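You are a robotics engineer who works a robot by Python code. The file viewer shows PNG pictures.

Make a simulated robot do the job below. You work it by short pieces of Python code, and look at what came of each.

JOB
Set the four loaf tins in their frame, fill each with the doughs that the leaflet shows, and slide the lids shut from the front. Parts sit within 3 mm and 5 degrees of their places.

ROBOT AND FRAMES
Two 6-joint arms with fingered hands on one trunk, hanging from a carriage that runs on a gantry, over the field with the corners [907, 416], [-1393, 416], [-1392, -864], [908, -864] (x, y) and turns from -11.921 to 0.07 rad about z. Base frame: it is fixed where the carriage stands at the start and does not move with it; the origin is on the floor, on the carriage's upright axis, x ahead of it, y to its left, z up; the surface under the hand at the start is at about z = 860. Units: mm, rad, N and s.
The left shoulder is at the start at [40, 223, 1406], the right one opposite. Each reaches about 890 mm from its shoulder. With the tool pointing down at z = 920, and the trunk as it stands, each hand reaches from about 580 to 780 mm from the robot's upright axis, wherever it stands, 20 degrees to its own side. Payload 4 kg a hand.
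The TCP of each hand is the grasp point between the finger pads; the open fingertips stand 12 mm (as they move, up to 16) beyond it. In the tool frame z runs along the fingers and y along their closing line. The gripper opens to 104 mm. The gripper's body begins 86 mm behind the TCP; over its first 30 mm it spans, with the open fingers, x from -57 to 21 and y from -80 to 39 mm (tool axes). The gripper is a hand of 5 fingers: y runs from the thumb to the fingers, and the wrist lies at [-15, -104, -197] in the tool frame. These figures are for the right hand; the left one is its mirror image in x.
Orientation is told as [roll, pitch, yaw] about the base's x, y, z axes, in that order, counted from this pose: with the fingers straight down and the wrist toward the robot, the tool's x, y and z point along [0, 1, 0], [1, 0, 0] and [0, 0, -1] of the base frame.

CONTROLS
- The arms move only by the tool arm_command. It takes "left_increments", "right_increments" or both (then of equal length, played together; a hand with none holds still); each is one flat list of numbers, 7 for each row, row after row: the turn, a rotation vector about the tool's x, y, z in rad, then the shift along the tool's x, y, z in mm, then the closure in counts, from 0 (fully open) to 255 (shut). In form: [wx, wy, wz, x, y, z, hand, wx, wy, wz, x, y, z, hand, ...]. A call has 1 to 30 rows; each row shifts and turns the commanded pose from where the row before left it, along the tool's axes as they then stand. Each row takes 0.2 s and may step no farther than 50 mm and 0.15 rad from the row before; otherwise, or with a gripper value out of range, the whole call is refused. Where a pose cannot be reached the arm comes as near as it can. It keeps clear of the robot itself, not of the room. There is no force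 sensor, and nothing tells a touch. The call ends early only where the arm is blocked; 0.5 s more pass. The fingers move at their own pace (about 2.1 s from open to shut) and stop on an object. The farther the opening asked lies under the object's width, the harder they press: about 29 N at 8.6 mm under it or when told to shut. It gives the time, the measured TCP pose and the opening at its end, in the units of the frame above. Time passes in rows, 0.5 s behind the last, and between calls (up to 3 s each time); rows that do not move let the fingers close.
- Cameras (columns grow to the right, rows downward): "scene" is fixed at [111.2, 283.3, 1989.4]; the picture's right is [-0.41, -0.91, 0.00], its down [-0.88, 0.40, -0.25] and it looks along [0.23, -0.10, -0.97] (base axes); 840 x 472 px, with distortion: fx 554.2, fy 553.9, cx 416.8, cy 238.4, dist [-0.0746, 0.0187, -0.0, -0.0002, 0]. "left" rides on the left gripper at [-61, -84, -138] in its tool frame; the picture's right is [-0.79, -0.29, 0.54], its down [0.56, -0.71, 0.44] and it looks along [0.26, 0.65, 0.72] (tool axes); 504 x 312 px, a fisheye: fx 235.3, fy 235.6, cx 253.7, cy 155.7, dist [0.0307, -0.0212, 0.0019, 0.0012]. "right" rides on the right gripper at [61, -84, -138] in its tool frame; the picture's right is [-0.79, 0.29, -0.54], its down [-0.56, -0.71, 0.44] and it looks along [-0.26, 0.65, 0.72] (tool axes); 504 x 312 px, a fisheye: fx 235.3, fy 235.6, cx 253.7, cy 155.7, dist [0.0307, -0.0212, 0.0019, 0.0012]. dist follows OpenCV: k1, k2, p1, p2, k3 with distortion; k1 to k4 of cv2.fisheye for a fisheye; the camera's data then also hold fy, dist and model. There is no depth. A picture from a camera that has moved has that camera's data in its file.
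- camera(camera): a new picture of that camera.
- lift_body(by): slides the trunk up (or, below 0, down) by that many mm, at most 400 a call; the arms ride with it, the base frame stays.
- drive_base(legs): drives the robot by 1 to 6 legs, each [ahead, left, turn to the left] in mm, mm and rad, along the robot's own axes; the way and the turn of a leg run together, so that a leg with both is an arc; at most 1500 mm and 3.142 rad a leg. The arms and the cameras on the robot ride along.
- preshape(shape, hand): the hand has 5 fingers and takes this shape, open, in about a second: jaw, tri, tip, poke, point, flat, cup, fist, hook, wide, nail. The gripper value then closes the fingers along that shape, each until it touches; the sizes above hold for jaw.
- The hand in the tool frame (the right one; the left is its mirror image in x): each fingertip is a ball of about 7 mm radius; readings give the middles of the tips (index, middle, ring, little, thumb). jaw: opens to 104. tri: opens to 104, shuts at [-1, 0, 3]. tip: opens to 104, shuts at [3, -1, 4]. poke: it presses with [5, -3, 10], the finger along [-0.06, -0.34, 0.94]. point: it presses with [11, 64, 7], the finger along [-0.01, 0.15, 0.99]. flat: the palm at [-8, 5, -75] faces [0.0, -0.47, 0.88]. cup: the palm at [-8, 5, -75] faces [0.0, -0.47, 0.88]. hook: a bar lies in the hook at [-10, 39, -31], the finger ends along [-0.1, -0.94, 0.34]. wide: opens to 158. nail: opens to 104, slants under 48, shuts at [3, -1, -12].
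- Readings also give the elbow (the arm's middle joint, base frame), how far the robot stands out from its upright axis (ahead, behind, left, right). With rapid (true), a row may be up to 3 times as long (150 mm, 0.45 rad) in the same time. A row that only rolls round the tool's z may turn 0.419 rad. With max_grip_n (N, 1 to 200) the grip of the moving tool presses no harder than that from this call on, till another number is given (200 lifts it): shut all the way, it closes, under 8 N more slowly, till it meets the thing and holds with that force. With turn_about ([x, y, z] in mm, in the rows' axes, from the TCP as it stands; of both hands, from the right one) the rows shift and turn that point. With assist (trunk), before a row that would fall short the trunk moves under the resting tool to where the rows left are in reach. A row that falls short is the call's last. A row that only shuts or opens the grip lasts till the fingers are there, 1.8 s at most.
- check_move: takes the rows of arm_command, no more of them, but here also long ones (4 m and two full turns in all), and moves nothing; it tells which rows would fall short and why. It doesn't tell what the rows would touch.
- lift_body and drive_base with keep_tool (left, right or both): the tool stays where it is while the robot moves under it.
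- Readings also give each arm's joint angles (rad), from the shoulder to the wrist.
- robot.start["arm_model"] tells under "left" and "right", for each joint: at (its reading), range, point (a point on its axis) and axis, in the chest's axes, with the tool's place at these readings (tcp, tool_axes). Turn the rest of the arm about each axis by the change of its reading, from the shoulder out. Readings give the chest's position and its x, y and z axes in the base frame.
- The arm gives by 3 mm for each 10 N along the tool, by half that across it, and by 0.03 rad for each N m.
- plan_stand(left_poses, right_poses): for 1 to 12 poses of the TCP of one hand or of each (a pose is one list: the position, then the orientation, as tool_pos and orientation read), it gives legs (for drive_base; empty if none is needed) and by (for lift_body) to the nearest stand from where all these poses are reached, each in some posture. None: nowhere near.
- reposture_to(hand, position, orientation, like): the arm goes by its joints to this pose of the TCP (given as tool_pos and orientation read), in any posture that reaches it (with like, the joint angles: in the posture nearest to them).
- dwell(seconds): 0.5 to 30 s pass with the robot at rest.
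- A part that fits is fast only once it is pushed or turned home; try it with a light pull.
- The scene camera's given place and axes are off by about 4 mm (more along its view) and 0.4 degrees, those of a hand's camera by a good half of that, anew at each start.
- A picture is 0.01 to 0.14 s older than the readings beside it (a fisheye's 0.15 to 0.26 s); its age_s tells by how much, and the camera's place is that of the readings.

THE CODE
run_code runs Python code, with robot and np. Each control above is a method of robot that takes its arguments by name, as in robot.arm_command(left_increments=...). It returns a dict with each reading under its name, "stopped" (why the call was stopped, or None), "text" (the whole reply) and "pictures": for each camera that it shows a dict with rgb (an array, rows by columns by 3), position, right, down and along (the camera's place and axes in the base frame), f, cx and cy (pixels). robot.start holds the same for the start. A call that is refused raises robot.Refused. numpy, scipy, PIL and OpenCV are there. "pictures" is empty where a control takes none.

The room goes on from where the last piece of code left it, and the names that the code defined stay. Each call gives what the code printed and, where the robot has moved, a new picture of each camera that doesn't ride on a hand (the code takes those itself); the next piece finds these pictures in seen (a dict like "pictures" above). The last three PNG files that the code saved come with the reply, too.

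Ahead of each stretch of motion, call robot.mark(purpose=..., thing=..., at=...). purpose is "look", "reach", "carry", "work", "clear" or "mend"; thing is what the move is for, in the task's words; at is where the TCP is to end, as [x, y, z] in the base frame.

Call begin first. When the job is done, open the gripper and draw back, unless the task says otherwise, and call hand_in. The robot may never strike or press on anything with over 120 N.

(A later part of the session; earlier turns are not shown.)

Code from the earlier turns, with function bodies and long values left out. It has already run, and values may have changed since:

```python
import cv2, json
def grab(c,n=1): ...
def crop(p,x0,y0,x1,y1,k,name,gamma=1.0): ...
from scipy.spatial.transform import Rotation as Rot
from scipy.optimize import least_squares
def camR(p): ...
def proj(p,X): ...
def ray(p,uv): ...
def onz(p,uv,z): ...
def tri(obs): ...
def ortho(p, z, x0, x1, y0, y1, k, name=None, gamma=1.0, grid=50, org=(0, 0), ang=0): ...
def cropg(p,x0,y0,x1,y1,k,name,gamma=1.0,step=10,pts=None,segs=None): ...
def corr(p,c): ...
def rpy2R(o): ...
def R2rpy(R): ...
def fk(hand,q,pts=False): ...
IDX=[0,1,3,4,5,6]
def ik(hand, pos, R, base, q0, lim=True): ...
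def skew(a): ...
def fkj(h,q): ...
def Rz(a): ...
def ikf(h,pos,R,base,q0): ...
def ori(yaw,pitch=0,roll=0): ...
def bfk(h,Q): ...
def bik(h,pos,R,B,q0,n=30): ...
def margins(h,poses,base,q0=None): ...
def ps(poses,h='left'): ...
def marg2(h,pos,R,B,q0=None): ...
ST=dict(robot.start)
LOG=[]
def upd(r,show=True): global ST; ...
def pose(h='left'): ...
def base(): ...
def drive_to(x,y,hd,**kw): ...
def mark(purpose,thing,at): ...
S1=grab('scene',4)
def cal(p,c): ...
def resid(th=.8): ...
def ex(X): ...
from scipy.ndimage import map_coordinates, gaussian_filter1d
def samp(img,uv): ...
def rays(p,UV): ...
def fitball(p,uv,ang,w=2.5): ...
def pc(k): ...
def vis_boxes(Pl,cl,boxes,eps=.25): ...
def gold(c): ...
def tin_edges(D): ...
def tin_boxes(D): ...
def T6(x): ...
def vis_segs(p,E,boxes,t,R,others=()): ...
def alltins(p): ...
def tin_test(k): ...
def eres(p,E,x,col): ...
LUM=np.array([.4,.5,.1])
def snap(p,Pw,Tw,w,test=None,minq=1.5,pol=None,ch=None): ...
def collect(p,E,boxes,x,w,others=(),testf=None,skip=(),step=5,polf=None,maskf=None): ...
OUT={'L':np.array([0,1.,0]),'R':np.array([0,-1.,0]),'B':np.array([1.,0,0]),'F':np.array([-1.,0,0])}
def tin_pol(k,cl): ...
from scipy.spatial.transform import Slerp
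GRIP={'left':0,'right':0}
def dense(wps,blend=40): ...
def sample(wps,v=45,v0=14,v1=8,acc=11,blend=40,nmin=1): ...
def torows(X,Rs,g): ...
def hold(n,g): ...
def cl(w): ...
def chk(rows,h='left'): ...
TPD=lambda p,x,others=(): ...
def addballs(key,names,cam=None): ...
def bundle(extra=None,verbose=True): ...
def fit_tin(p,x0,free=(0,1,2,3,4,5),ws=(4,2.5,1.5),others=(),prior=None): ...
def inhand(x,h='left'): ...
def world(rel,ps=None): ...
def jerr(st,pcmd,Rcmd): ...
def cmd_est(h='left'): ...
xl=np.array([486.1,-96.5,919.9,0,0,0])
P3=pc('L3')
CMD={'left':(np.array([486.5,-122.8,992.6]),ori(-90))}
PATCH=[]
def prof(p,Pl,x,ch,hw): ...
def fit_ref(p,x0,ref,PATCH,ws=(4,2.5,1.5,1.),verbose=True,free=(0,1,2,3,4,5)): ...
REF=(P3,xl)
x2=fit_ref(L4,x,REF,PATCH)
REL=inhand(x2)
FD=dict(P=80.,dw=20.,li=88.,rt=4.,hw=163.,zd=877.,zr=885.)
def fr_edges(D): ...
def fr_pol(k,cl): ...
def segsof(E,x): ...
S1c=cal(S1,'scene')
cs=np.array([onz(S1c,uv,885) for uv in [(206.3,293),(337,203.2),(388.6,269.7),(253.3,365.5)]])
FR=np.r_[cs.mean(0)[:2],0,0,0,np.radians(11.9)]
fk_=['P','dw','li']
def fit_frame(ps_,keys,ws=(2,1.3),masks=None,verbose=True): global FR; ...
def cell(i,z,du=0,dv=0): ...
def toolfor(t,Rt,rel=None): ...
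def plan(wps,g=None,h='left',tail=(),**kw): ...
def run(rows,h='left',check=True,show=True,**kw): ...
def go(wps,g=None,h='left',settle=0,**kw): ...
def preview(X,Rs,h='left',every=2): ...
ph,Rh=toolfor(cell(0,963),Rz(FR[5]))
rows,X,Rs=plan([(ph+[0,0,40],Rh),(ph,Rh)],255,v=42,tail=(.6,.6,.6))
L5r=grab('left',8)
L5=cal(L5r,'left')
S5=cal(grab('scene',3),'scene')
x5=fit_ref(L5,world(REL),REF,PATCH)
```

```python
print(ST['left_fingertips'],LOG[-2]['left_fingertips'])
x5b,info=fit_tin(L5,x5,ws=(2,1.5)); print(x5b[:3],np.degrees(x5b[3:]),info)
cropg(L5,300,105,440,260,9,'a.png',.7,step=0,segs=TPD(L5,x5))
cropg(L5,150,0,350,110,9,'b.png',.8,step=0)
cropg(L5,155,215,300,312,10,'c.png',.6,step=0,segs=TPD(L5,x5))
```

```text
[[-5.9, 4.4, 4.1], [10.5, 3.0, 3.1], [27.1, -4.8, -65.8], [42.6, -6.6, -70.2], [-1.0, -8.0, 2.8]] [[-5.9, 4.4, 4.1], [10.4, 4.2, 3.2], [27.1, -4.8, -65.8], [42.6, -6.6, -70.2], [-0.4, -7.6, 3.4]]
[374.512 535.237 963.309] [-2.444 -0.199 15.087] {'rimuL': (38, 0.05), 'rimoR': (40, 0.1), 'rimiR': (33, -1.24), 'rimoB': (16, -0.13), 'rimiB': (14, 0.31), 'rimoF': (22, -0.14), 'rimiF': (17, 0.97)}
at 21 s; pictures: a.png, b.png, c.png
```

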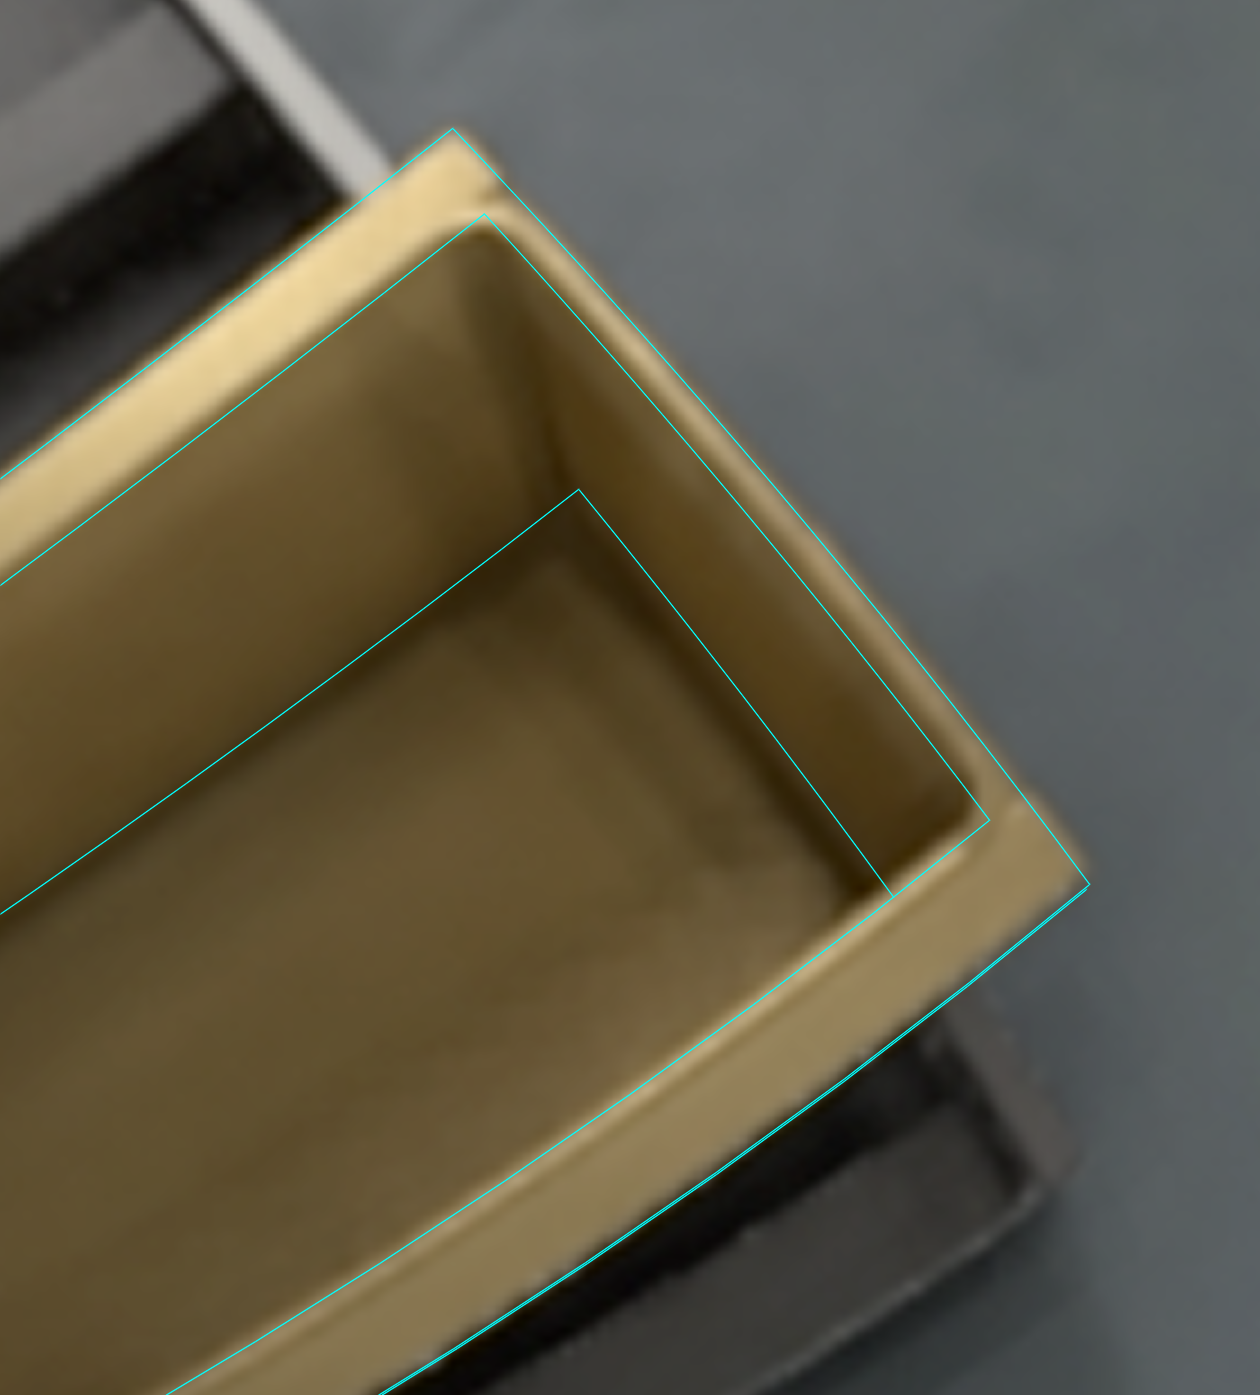

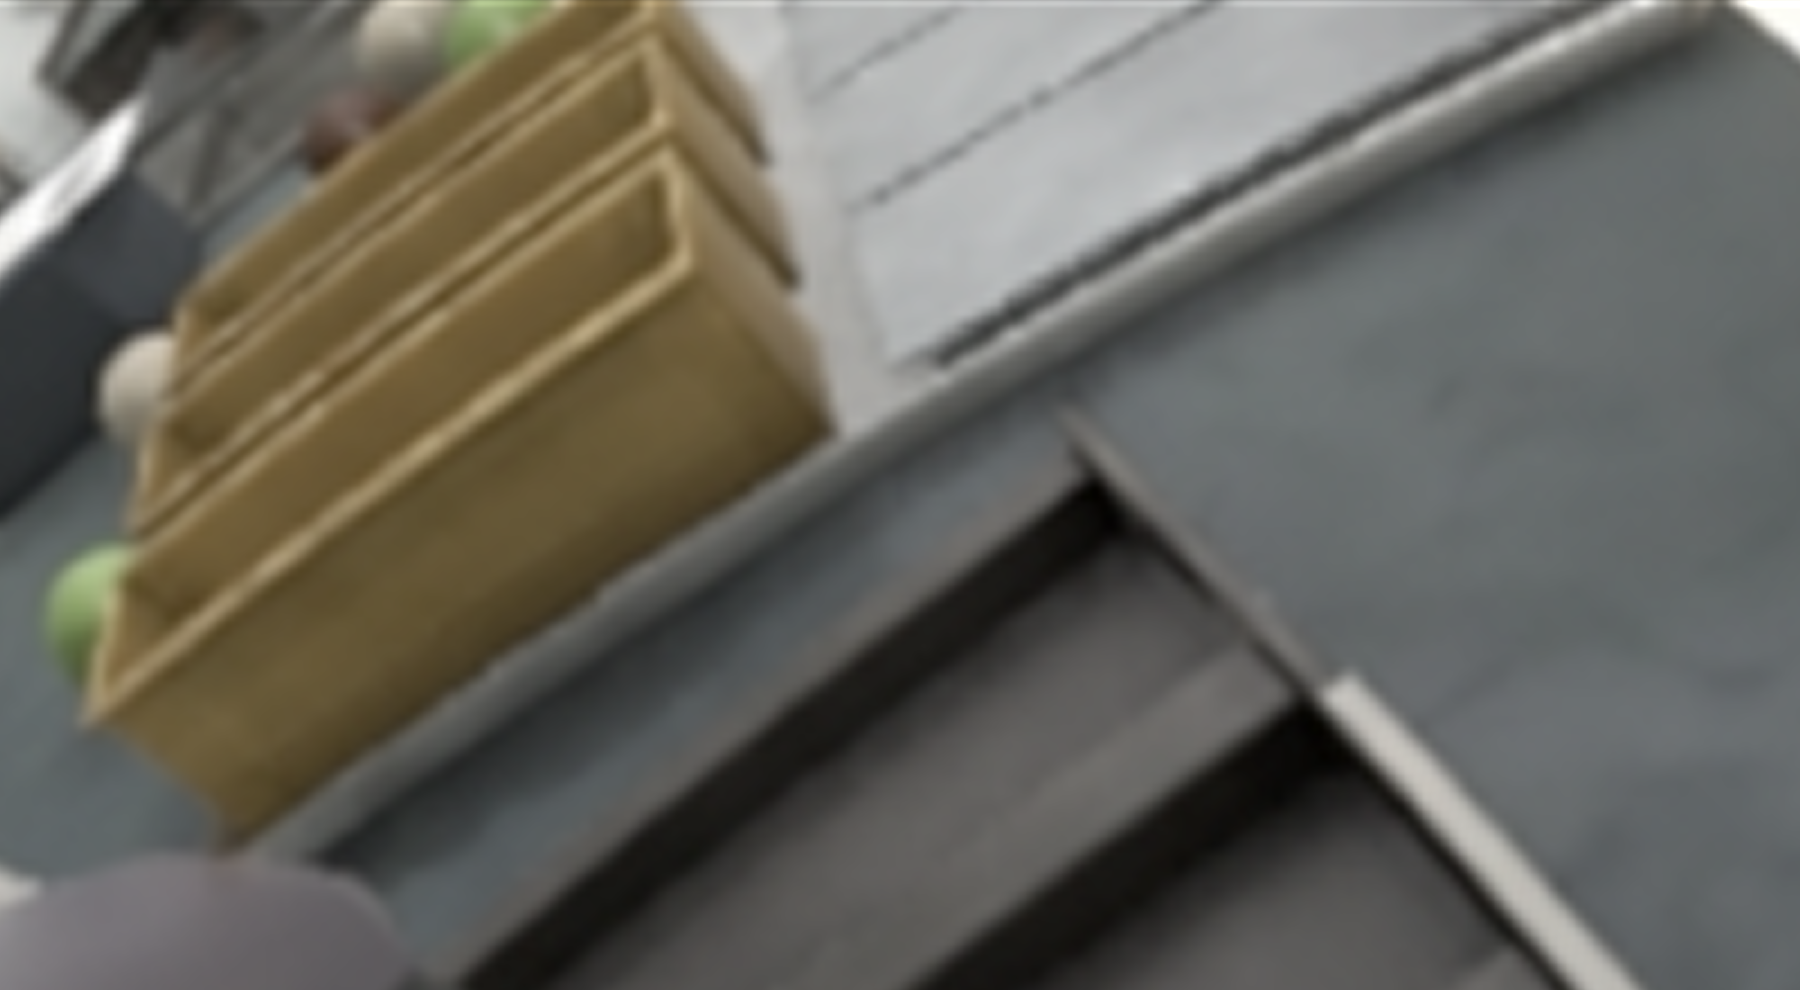

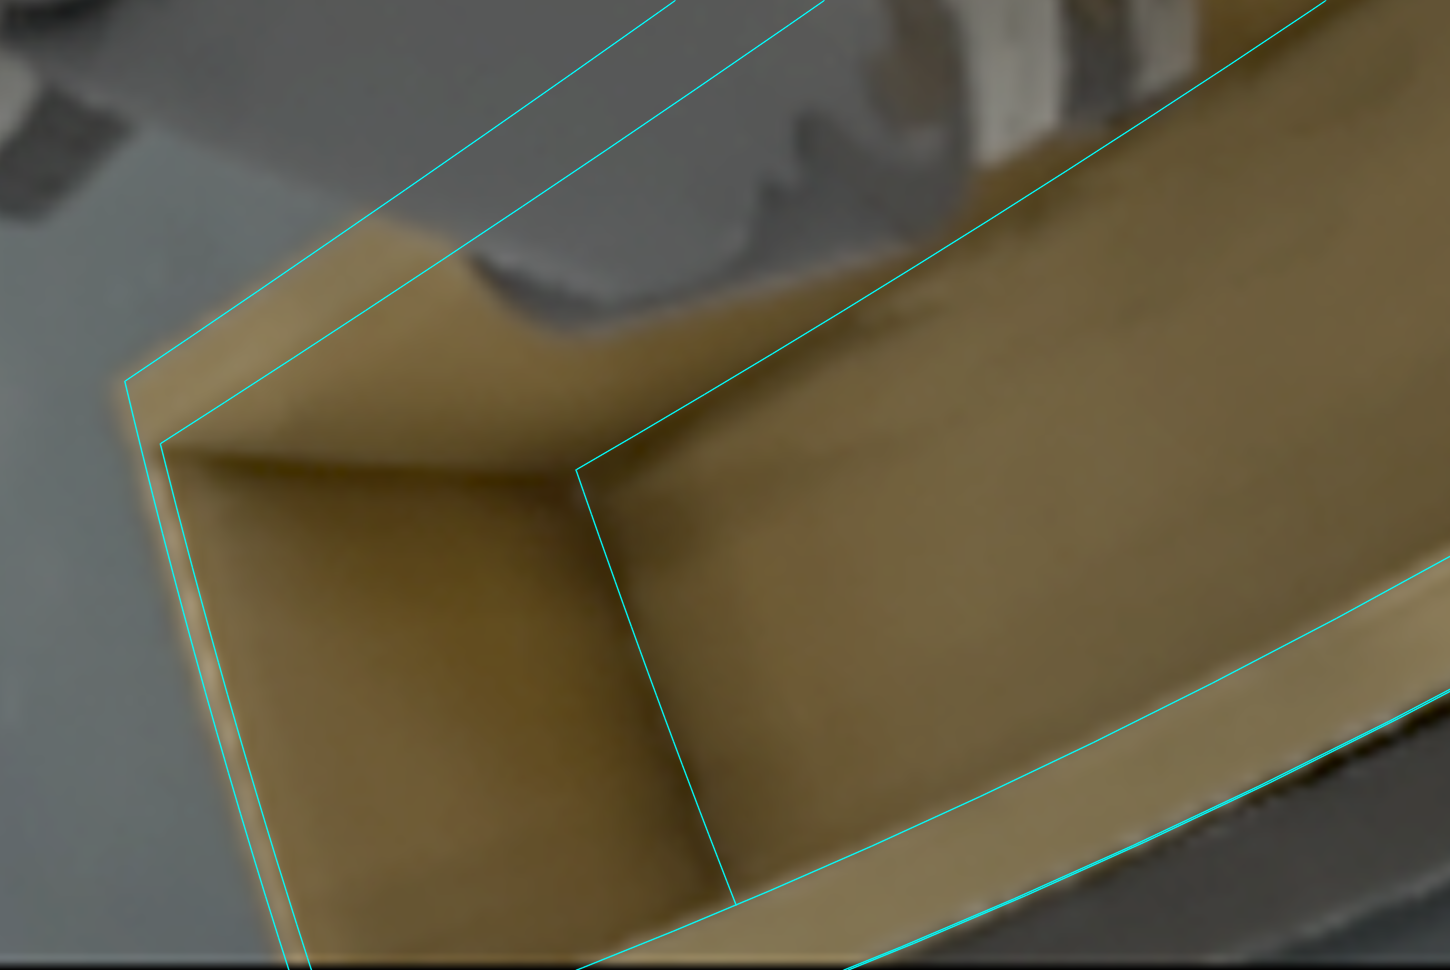

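```python
upd(robot.dwell(seconds=.7)); print(ST['left_fingertips'])
L6r=grab('left',8); L6=cal(L6r,'left'); S6=cal(grab('scene',3),'scene')
x6=fit_ref(L6,x5,REF,PATCH)
def handmask(p,Pw):
    if p['model']!='fisheye': return np.ones(len(Pw),bool)
    uv=proj(p,Pw); poly=np.array([(0,135),(150,92),(195,90),(240,140),(272,175),(282,215),(255,243),(210,252),(150,240),(100,312),(0,312)],np.float32)
    return np.array([cv2.pointPolygonTest(poly,(float(a),float(b)),False)<0 for a,b in uv])
def fit_frame(ps_,keys,ws=(2,1.3),others=(),verbose=True,x0=None):
    x=(FR if x0 is None else x0).copy(); D0=dict(FD)
    for w in ws:
        cols=[collect(p,fr_edges(D0),[],x,w,others=others,polf=fr_pol,maskf=handmask,skip=['c1L','c2L','c3L'] if p['model']=='fisheye' else ['c2L']) for i,p in enumerate(ps_)]
        def f(v):
            D=dict(D0); D.update(zip(keys,v[3:])); return np.concatenate([eres(p,fr_edges(D),np.r_[v[:2],0,0,0,v[2]],c) for p,c in zip(ps_,cols)])
        s=least_squares(f,np.r_[x[[0,1,5]],[D0[k] for k in keys]],loss='cauchy',f_scale=.3,x_scale='jac'); x[[0,1,5]]=s.x[:3]; D0.update(zip(keys,map(float,s.x[3:])))
    if verbose:
        print(x[:2],np.degrees(x[5]).round(2),{k:round(float(v),1) for k,v in D0.items()})
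        for p,col in zip(ps_,cols): print('  ',{c[0]:(len(c[1]),round(float(np.median(eres(p,fr_edges(D0),x,[c]))),2)) for c in col})
    return x,D0
big=[((-89,-35,-57),(89,35,2))]
fit_frame([L6],['zd'],others=[T6(x6)+(big,)],ws=(3,2,1.3))
xa,Da=fit_frame([L6,S1c],['zd','zr','dw','li'],others=[T6(x6)+(big,)],ws=(3,2,1.3))
cropg(L6,180,30,440,312,5,'a.png',.5,step=0,segs=segsof(fr_edges(Da),xa))
```

```text
t 21.4 L [383.1, 506.1, 950.3] [ -0.06   3.15 -78.44] w 0.2 q [-0.188  1.234  1.136  1.965 -1.237 -1.632]
[[-5.9, 4.4, 4.1], [10.5, 3.0, 3.1], [27.1, -4.8, -65.8], [42.6, -6.6, -70.2], [-1.0, -8.0, 2.8]]
[375.1 535.6 963.6] [-1.76  0.65 14.59] 18 / 23 rimoR:0.7 rimoR:0.2 rimoR:0.3 rimoR:-0.0 rimiR:-0.6 rimiR:-0.5 rimiR:-0.5 rimiR:-0.4 rimoL:-0.2 rimoL:-0.0 rimoL:0.3 rimoL:0.4 rimiF:-0.1 rimiF:0.1 rimiB:0.2 rimiB:-0.0 floR:-0.1 floR:0.1
[403.11  415.093] 12.06 {'P': 80.0, 'dw': 19.2, 'li': 88.6, 'rt': 4.0, 'hw': 163.0, 'zd': 881.0, 'zr': 890.0}
   {'c1R': (17, -0.03), 'c2R': (21, -0.01), 'c3R': (25, 0.0), 'riF': (41, -0.02)}
[402.454 417.284] 12.09 {'P': 80.0, 'dw': 19.1, 'li': 88.8, 'rt': 4.0, 'hw': 163.0, 'zd': 883.0, 'zr': 886.8}
   {'c0L': (6, -0.44), 'c1R': (17, -0.58), 'c2R': (21, -0.08), 'c3R': (25, 0.32), 'riF': (41, 0.0)}
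   {'c0R': (10, 0.09), 'c1L': (33, -0.1), 'c1R': (33, 0.0), 'c2R': (33, -0.0), 'c3L': (33, 0.1), 'c3R': (33, -0.0), 'riB': (51, 0.0), 'riF': (65, 0.01)}
at 21 s; pictures: scene, a.png
```

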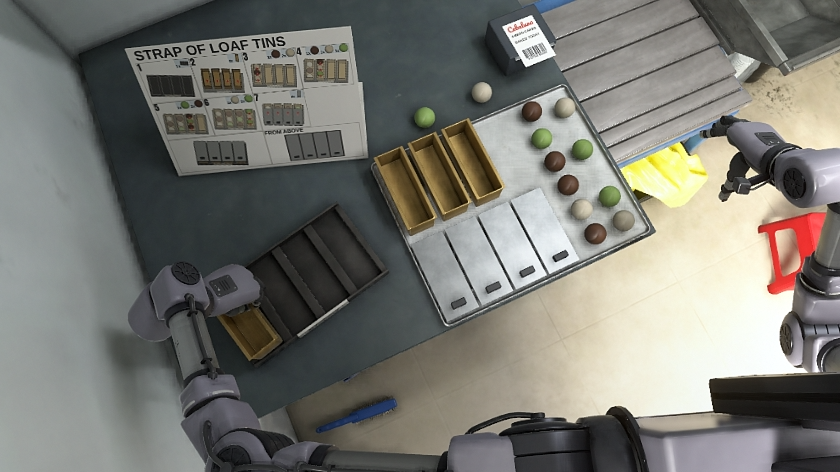

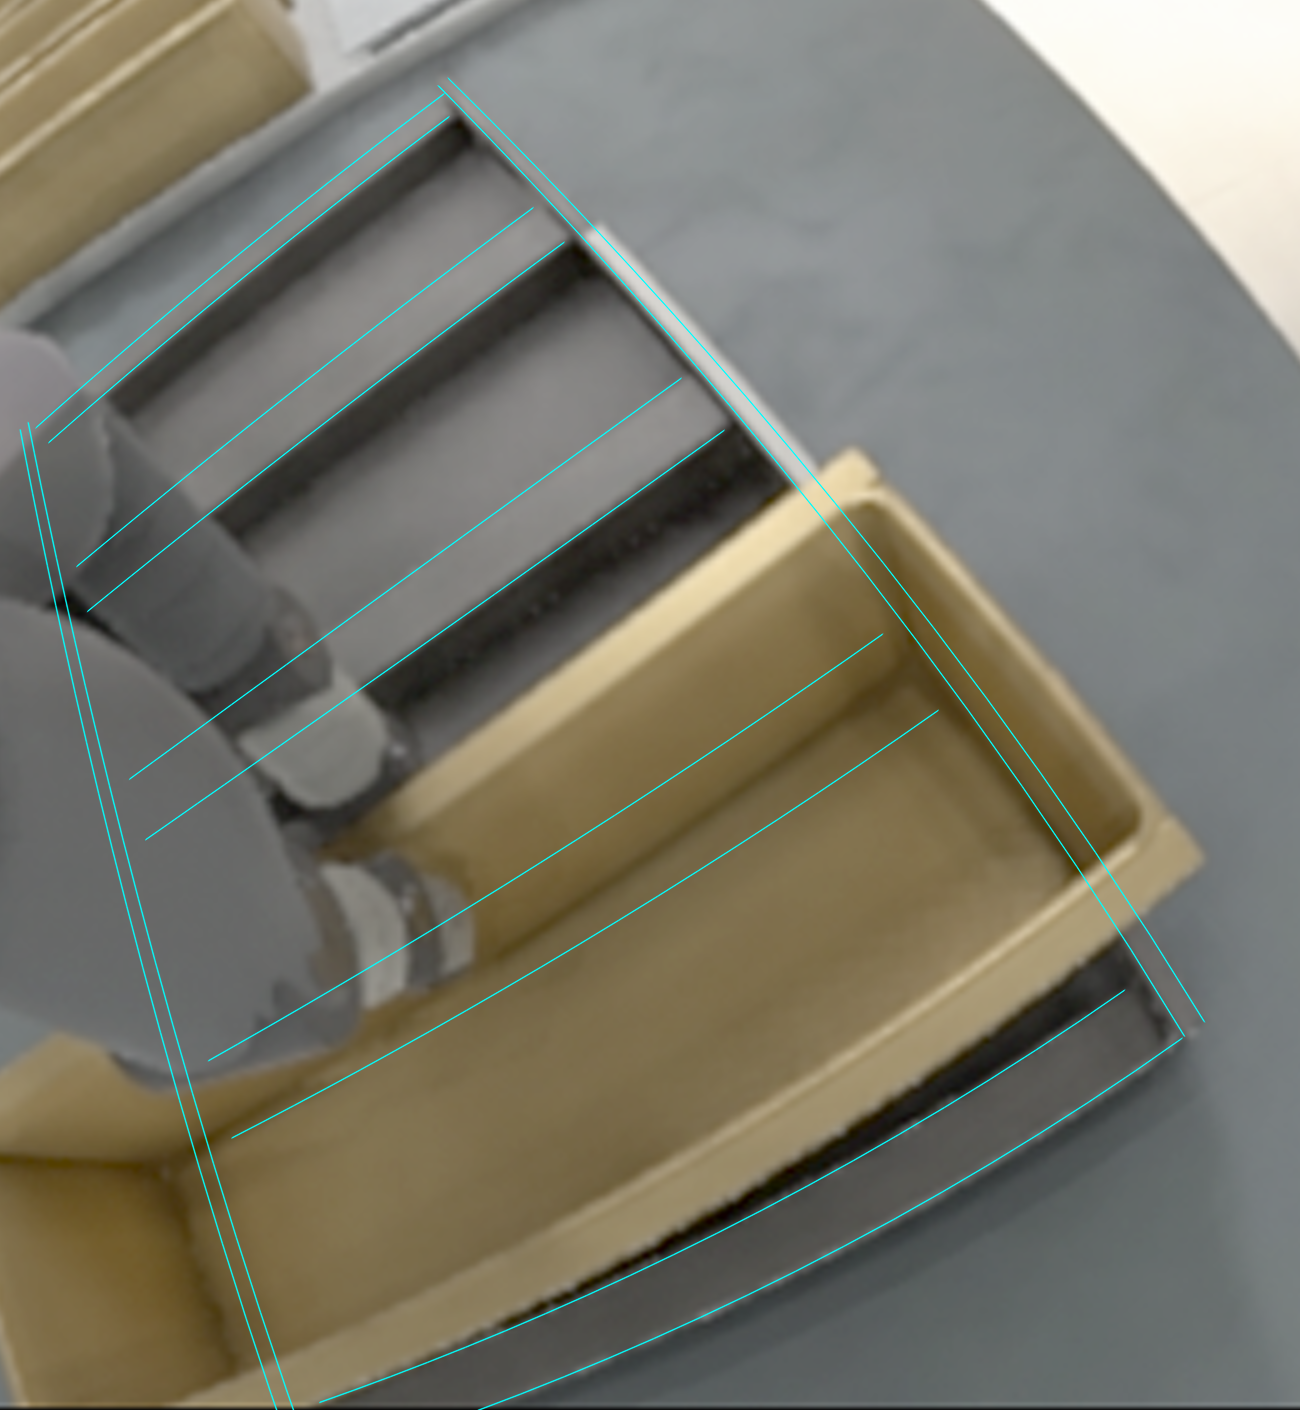

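```python
FD.update(dw=20.,zr=886.,zd=881.5,li=88.5)
big=[((-88,-33.5,-2),(88,33.5,0)),((-87,-28,-56),(87,28,0))]
xh,Dh=fit_frame([L6],['zd'],others=[T6(x6)+(big,)],ws=(3,2,1.3),x0=np.array([403,415.5,0,0,0,FR[5]]))
xh2,Dh2=fit_frame([L6],['zd','dw'],others=[T6(x6)+(big,)],ws=(3,2,1.3),x0=np.array([403,415.5,0,0,0,FR[5]]))
xs,Ds=fit_frame([S1c],[])
# tin as the scene camera sees it
xts,info=fit_tin(S6,x6,free=(0,1,5),ws=(1.5,1.)); print(xts[:3],np.degrees(xts[3:]),info)
x6b,info=fit_tin(L6,x6,ws=(2,1.5)); print(x6b[:3],np.degrees(x6b[3:]),info)
x3b,info=fit_tin(P3,xl,ws=(2,1.5)); print('ref',x3b[:3]-xl[:3],np.degrees(x3b[3:]),info)
cropg(S6,205,285,305,375,12,'b.png',.6,step=0,segs=TPD(S6,x6))
```

```text
[402.019 417.043] 12.11 {'P': 80.0, 'dw': 20.0, 'li': 88.5, 'rt': 4.0, 'hw': 163.0, 'zd': 883.3, 'zr': 886.0}
   {'c0L': (26, 0.1), 'c1R': (17, -0.59), 'c2R': (21, -0.08), 'c3R': (25, 0.32), 'riF': (44, -0.01)}
[402.367 415.774] 12.06 {'P': 80.0, 'dw': 17.6, 'li': 88.5, 'rt': 4.0, 'hw': 163.0, 'zd': 881.1, 'zr': 886.0}
   {'c0L': (26, 0.0), 'c1R': (18, 0.0), 'c2R': (22, -0.1), 'c3R': (26, 0.04), 'riF': (43, 0.0)}
[402.725 417.371] 12.04 {'P': 80.0, 'dw': 20.0, 'li': 88.5, 'rt': 4.0, 'hw': 163.0, 'zd': 881.5, 'zr': 886.0}
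   {'c0L': (33, 0.48), 'c0R': (33, -0.02), 'c1L': (33, 0.28), 'c1R': (33, -0.12), 'c2R': (33, -0.22), 'c3L': (33, 0.28), 'c3R': (33, -0.32), 'riB': (65, -0.19), 'riF': (65, 0.21)}
[375.789 535.868 963.562] [-1.756  0.654 15.309] {'rimoL': (34, -0.0), 'rimiL': (33, -0.1), 'rimuR': (25, 0.1), 'botR': (11, -0.5), 'rimoF': (2, 1.23), 'botF': (12, 0.12), 'verFL': (16, -0.22)}
[374.563 535.392 963.351] [-2.271 -0.119 15.037] {'rimuL': (38, 0.04), 'rimoR': (40, 0.05), 'rimiR': (35, -1.24), 'rimoB': (16, -0.11), 'rimiB': (14, 0.23), 'rimoF': (22, -0.14), 'rimiF': (17, 1.05)}
ref [-0.249 -0.433  0.256] [ 0.321 -0.129  0.087] {'rimuL': (44, -0.01), 'botL': (39, -0.07), 'rimoR': (30, 0.19), 'rimiR': (35, -0.08), 'rimoB': (19, -0.24), 'rimiB': (14, 0.24), 'rimoF': (16, -0.08), 'rimiF': (10, 1.18), 'verFL': (5, 1.33)}
at 21 s; pictures: b.png
```

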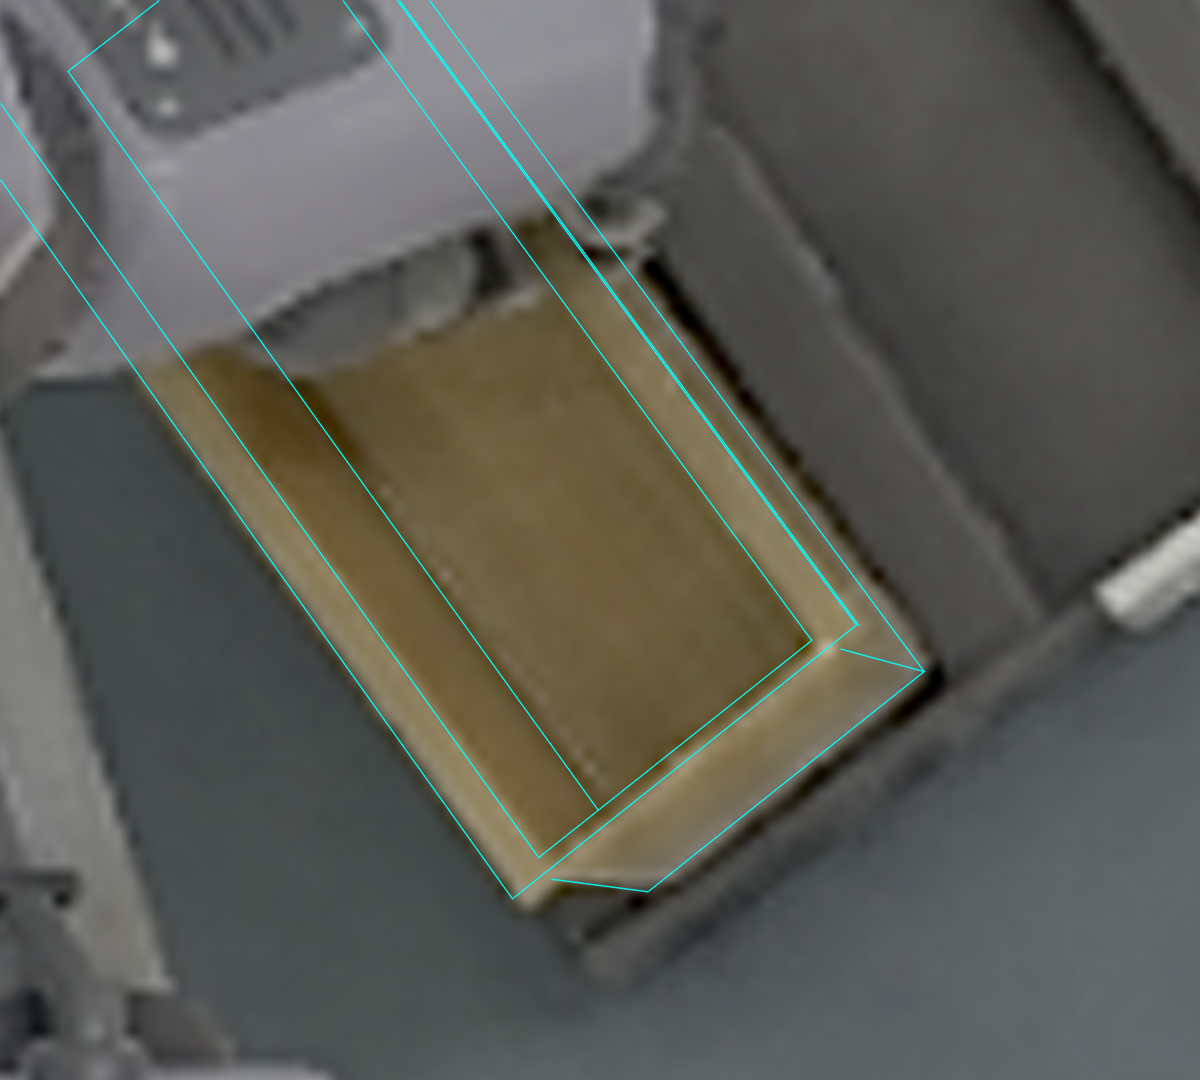

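```python
FR=np.array([402.4,416.7,0,0,0,np.radians(12.07)]); FD.update(dw=19.,zd=882.,li=88.7)
xe=np.r_[375.0,535.7,963.4,np.radians([-2.1,.3,14.9])]; REL=inhand(xe)
pa,Ra=toolfor(cell(0,949),Rz(FR[5])); pb,Rb=toolfor(cell(0,920.5),Rz(FR[5]))
print(pa,pb,np.degrees(R2rpy(Ra)))
mark('carry','first loaf tin',pb)
rows,X,Rs=plan([(pa,Ra,3),(pb,Rb)],255,v=8,v0=8,v1=5,tail=(.65,.65)); print(X)
run(rows+hold(1,255)); print(ST['left_fingertips'])
L7=cal(grab('left',6),'left'); S7=cal(grab('scene',3),'scene')
print(world(REL)[:3],np.degrees(world(REL)[3:]))
x7=fit_ref(L7,world(REL),REF,PATCH); x7b,info=fit_tin(L7,x7,ws=(2,1.5)); print(x7b[:3],np.degrees(x7b[3:]),cell(0,920))
cropg(L7,140,0,504,312,4,'a.png',.6,step=0,segs=TPD(L7,x7))
cropg(S7,205,285,305,375,10,'b.png',.6,step=0)
```

```text
[383.898 504.587 934.786] [383.898 504.587 906.286] [  0.12    5.265 -81.26 ]
[[383.284 506.328 950.161]
 [383.476 505.782 945.339]
 [383.691 505.175 939.974]
 [383.885 504.624 933.868]
 [383.898 504.587 926.629]
 [383.898 504.587 919.388]
 [383.898 504.587 912.148]
 [383.898 504.587 908.337]
 [383.898 504.587 907.004]
 [383.898 504.587 906.286]]
t 23.5 L [385.3, 504.1, 909.0] [  0.     5.33 -81.19] w 0.2 q [-0.019  1.073  1.025  1.717 -1.326 -1.688]
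   rows 10 meas-cmd [ 1.4 -0.5  2.7] [0.04 0.13 0.08]
[[-5.7, 1.8, 4.3], [9.4, 2.3, 2.1], [27.1, -4.8, -65.8], [42.6, -6.6, -70.2], [-0.1, -9.0, 3.0]]
[378.698 533.539 923.252] [ 0.07   0.116 12.153]
[378.4 534.2 924.6] [ 0.3   0.83 11.88] 18 / 23 rimoR:0.7 rimoR:0.3 rimoR:0.4 rimoR:0.0 rimiR:-0.7 rimiR:-0.6 rimiR:-0.5 rimiR:-0.5 rimoL:-0.1 rimoL:-0.1 rimoL:0.2 rimoL:0.5 rimiF:-0.1 rimiF:0.1 rimiB:0.2 rimiB:-0.0 floR:-0.1 floR:0.1
[377.803 534.012 924.36 ] [-0.506  0.02  12.297] [377.307 534.047 920.   ]
at 24 s; pictures: scene, a.png, b.png
```

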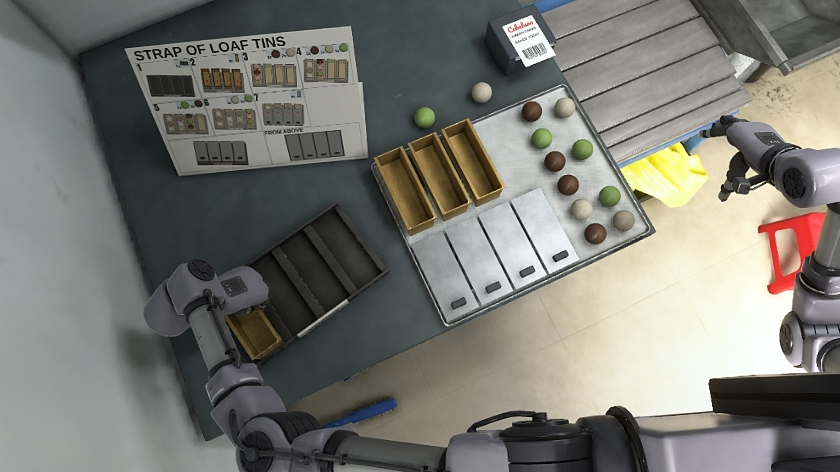

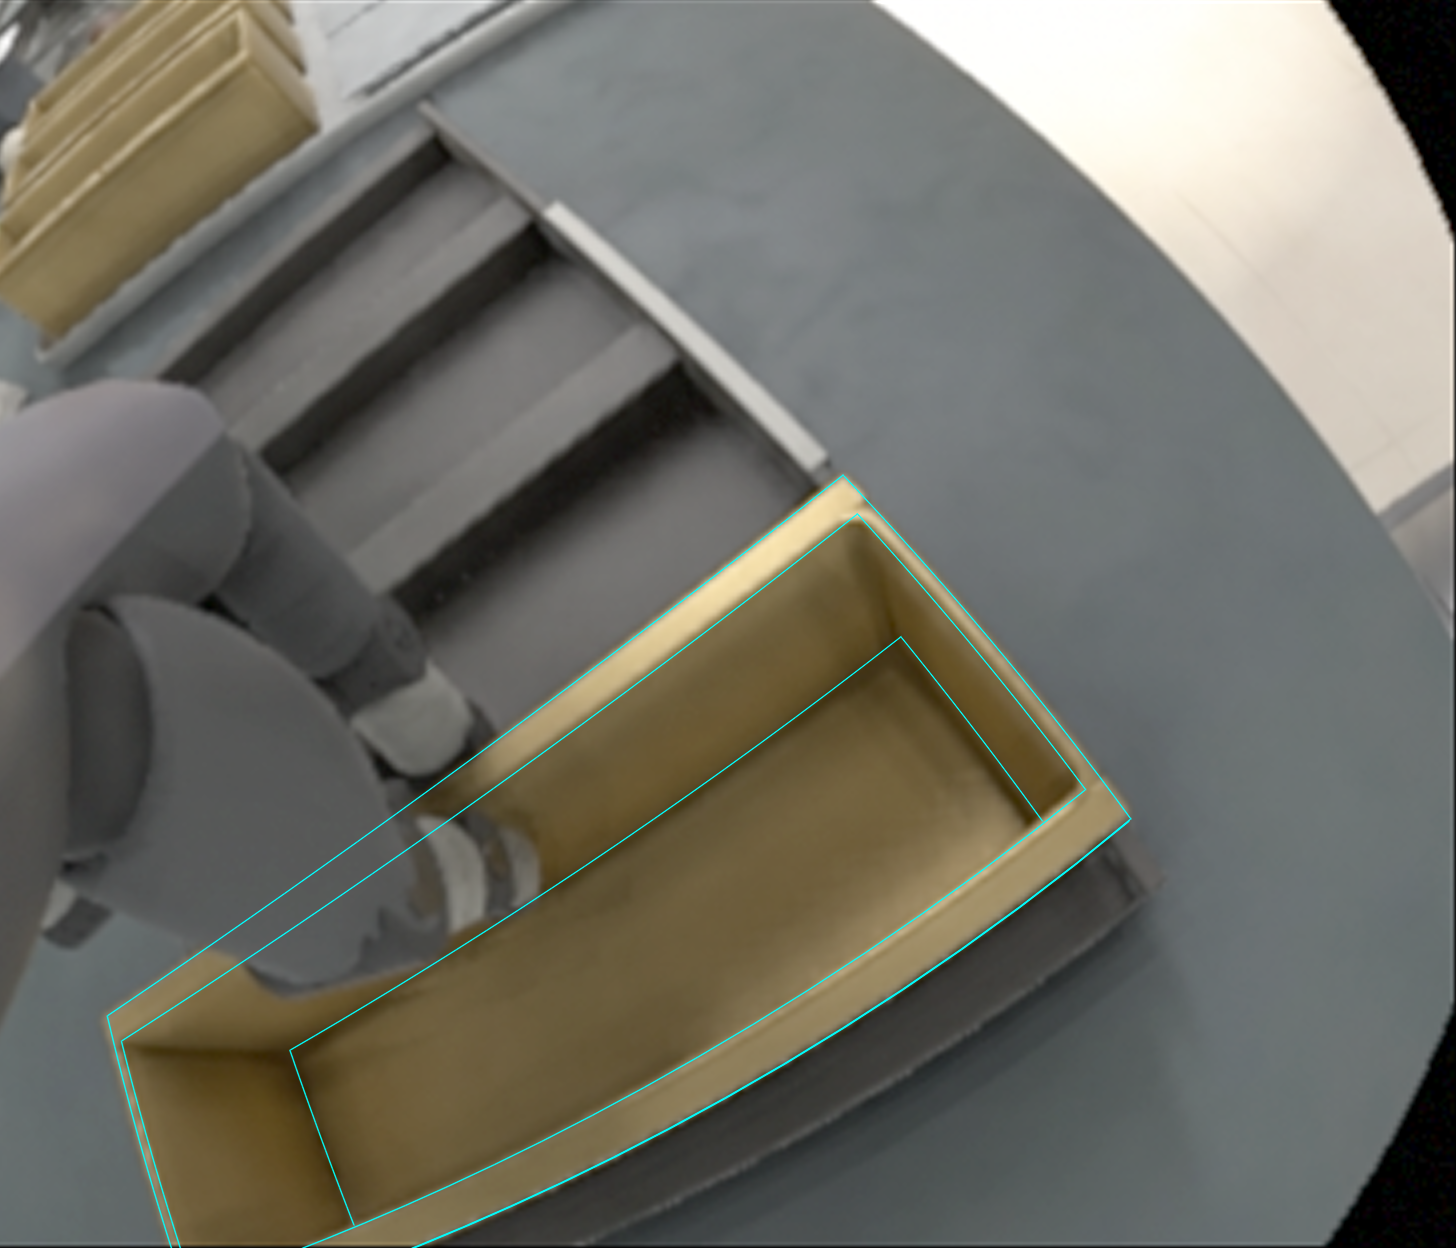

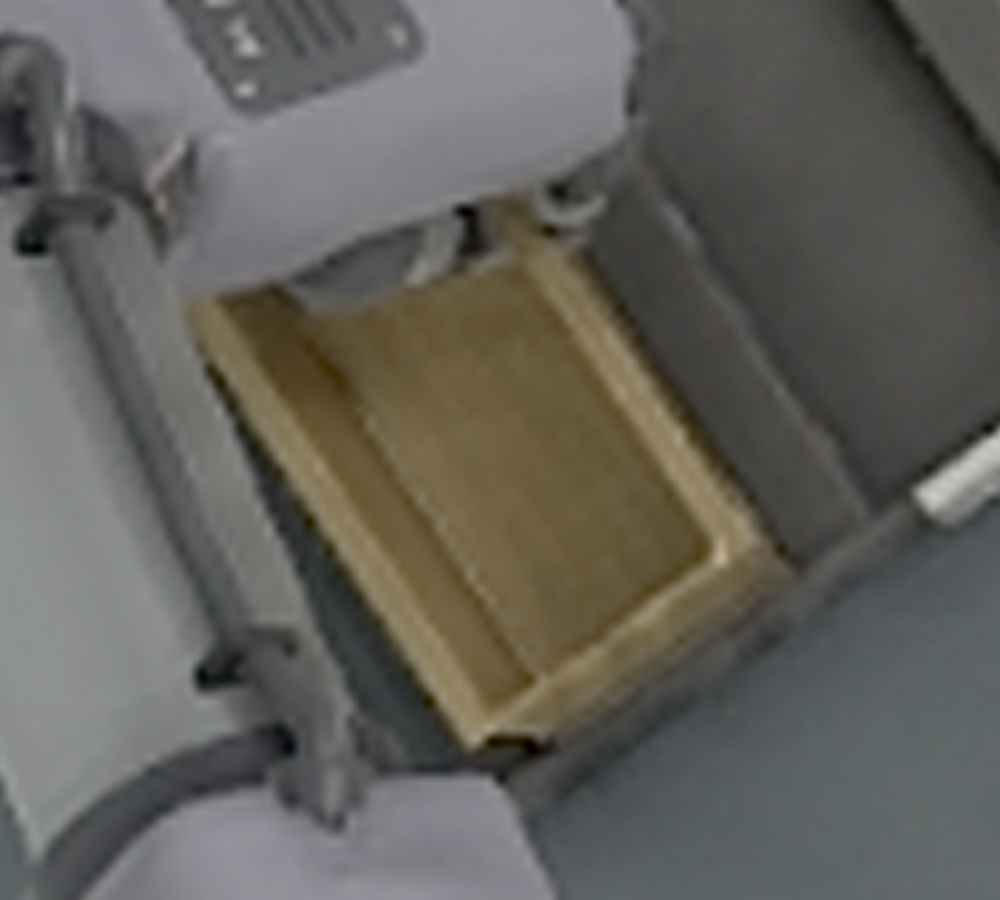

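```python
t,R=T6(FR)
for nm,p in (('L6',L6),('L7',L7)):
  for i in (1,2,3):
    zs=np.arange(858,892,.25); Pl=np.array([[[u,(1.5-i)*80-30.5,z] for z in zs] for u in np.linspace(-60,-10,20)])
    c=samp(p['rgb'].astype(np.float32),proj(p,Pl@R.T+t)).mean(0)@LUM; g=gaussian_filter1d(c,2,order=1)
    print(nm,i,'top',zs[g.argmax()],'bottom',zs[g.argmin()])
```

```text
L6 1 top 883.25 bottom 860.75
L6 2 top 882.5 bottom 866.5
L6 3 top 882.25 bottom 867.0
L7 1 top 882.5 bottom 863.0
L7 2 top 882.0 bottom 859.0
L7 3 top 881.5 bottom 867.0
at 24 s; pictures: none, as the robot has not moved
```

```python
TAIL=(.65,.65)
WALL={'C':-18.6-27.2,'B':59.5-27.2,'A':137.7-27.2}
def release_and_reach(n,name):
    p,R=CMD['left']; tg=np.array([487.,WALL[n],907.5]); G=cl(26)
    r1,X,Rs=plan([(p+[0,0,68],R,22),(tg+[0,0,68],ori(-90),25),(tg,ori(-90))],G,v=44,v0=10,tail=TAIL)
    ok,t=chk(r1); assert ok,t
    mark('clear','loaf tin in its cell',p); run(hold(1,G),check=False)
    mark('reach',name,tg); run(r1+hold(1,G),check=False)
    L=cal(grab('left',6),'left'); x=fit_ref(L,np.array([486.1,WALL[n]+27.2,920,0,0,0]),REF,PATCH); print('tin in hand frame',inhand(x)[0])
    return L,x
L8,x8=release_and_reach('C','second loaf tin')
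S8=cal(grab('scene',3),'scene')
xt,info=fit_tin(S8,np.r_[cell(0,924.3),0,0,FR[5]],free=(0,1,5),ws=(1.5,1.)); print(xt[:3],np.degrees(xt[3:]),cell(0,924),info)
cropg(L8,140,0,504,312,3,'a.png',.8,step=0,segs=TPD(L8,x8))
cropg(S8,185,195,405,385,6,'b.png',.6,step=0,segs=TPD(S8,xt))
```

```text
t 25.1 L [384.6, 504.0, 904.9] [  0.06   5.33 -81.19] w 24.9 q [-0.014  1.065  1.011  1.71  -1.328 -1.696]
   rows 1 meas-cmd [ 0.7 -0.6 -1.4] [0.05 0.07 0.08]
t 29.6 L [487.6, -46.9, 908.1] [  0.06   0.06 -89.9 ] w 24.9 q [ 0.639  0.005  1.005  0.607 -1.41  -1.225]
   rows 22 meas-cmd [ 0.6 -1.1  0.6] [ 0.06 -0.06  0.1 ]
[486.1 -17.6 919.2] [ 0.18 -0.04  0.06] 23 / 23 rimoR:0.2 rimoR:0.0 rimoR:0.4 rimoR:0.0 rimiR:-0.2 rimiR:-0.2 rimiR:-0.3 rimiR:-0.2 rimiL:0.0 rimiL:0.1 rimiL:0.2 rimoL:-0.2 rimoL:0.1 rimoL:-0.0 rimoL:-0.0 rimiF:-0.1 rimiF:0.0 rimiB:0.2 rimiB:-0.1 floR:-0.1 floR:0.1 floF:-0.0 floB:-0.0
tin in hand frame [ -1.424 -29.276 -11.066]
[377.999 535.306 924.3  ] [ 0.     0.    12.411] [377.307 534.047 924.   ] {'rimoL': (57, 0.01), 'rimiL': (56, -0.1), 'rimuR': (57, 0.1), 'botR': (24, 0.81), 'rimoB': (22, -0.08), 'verBR': (6, 0.16), 'rimoF': (21, 0.62), 'botF': (3, -0.87), 'verFL': (16, -0.17)}
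at 30 s; pictures: scene, a.png, b.png
```

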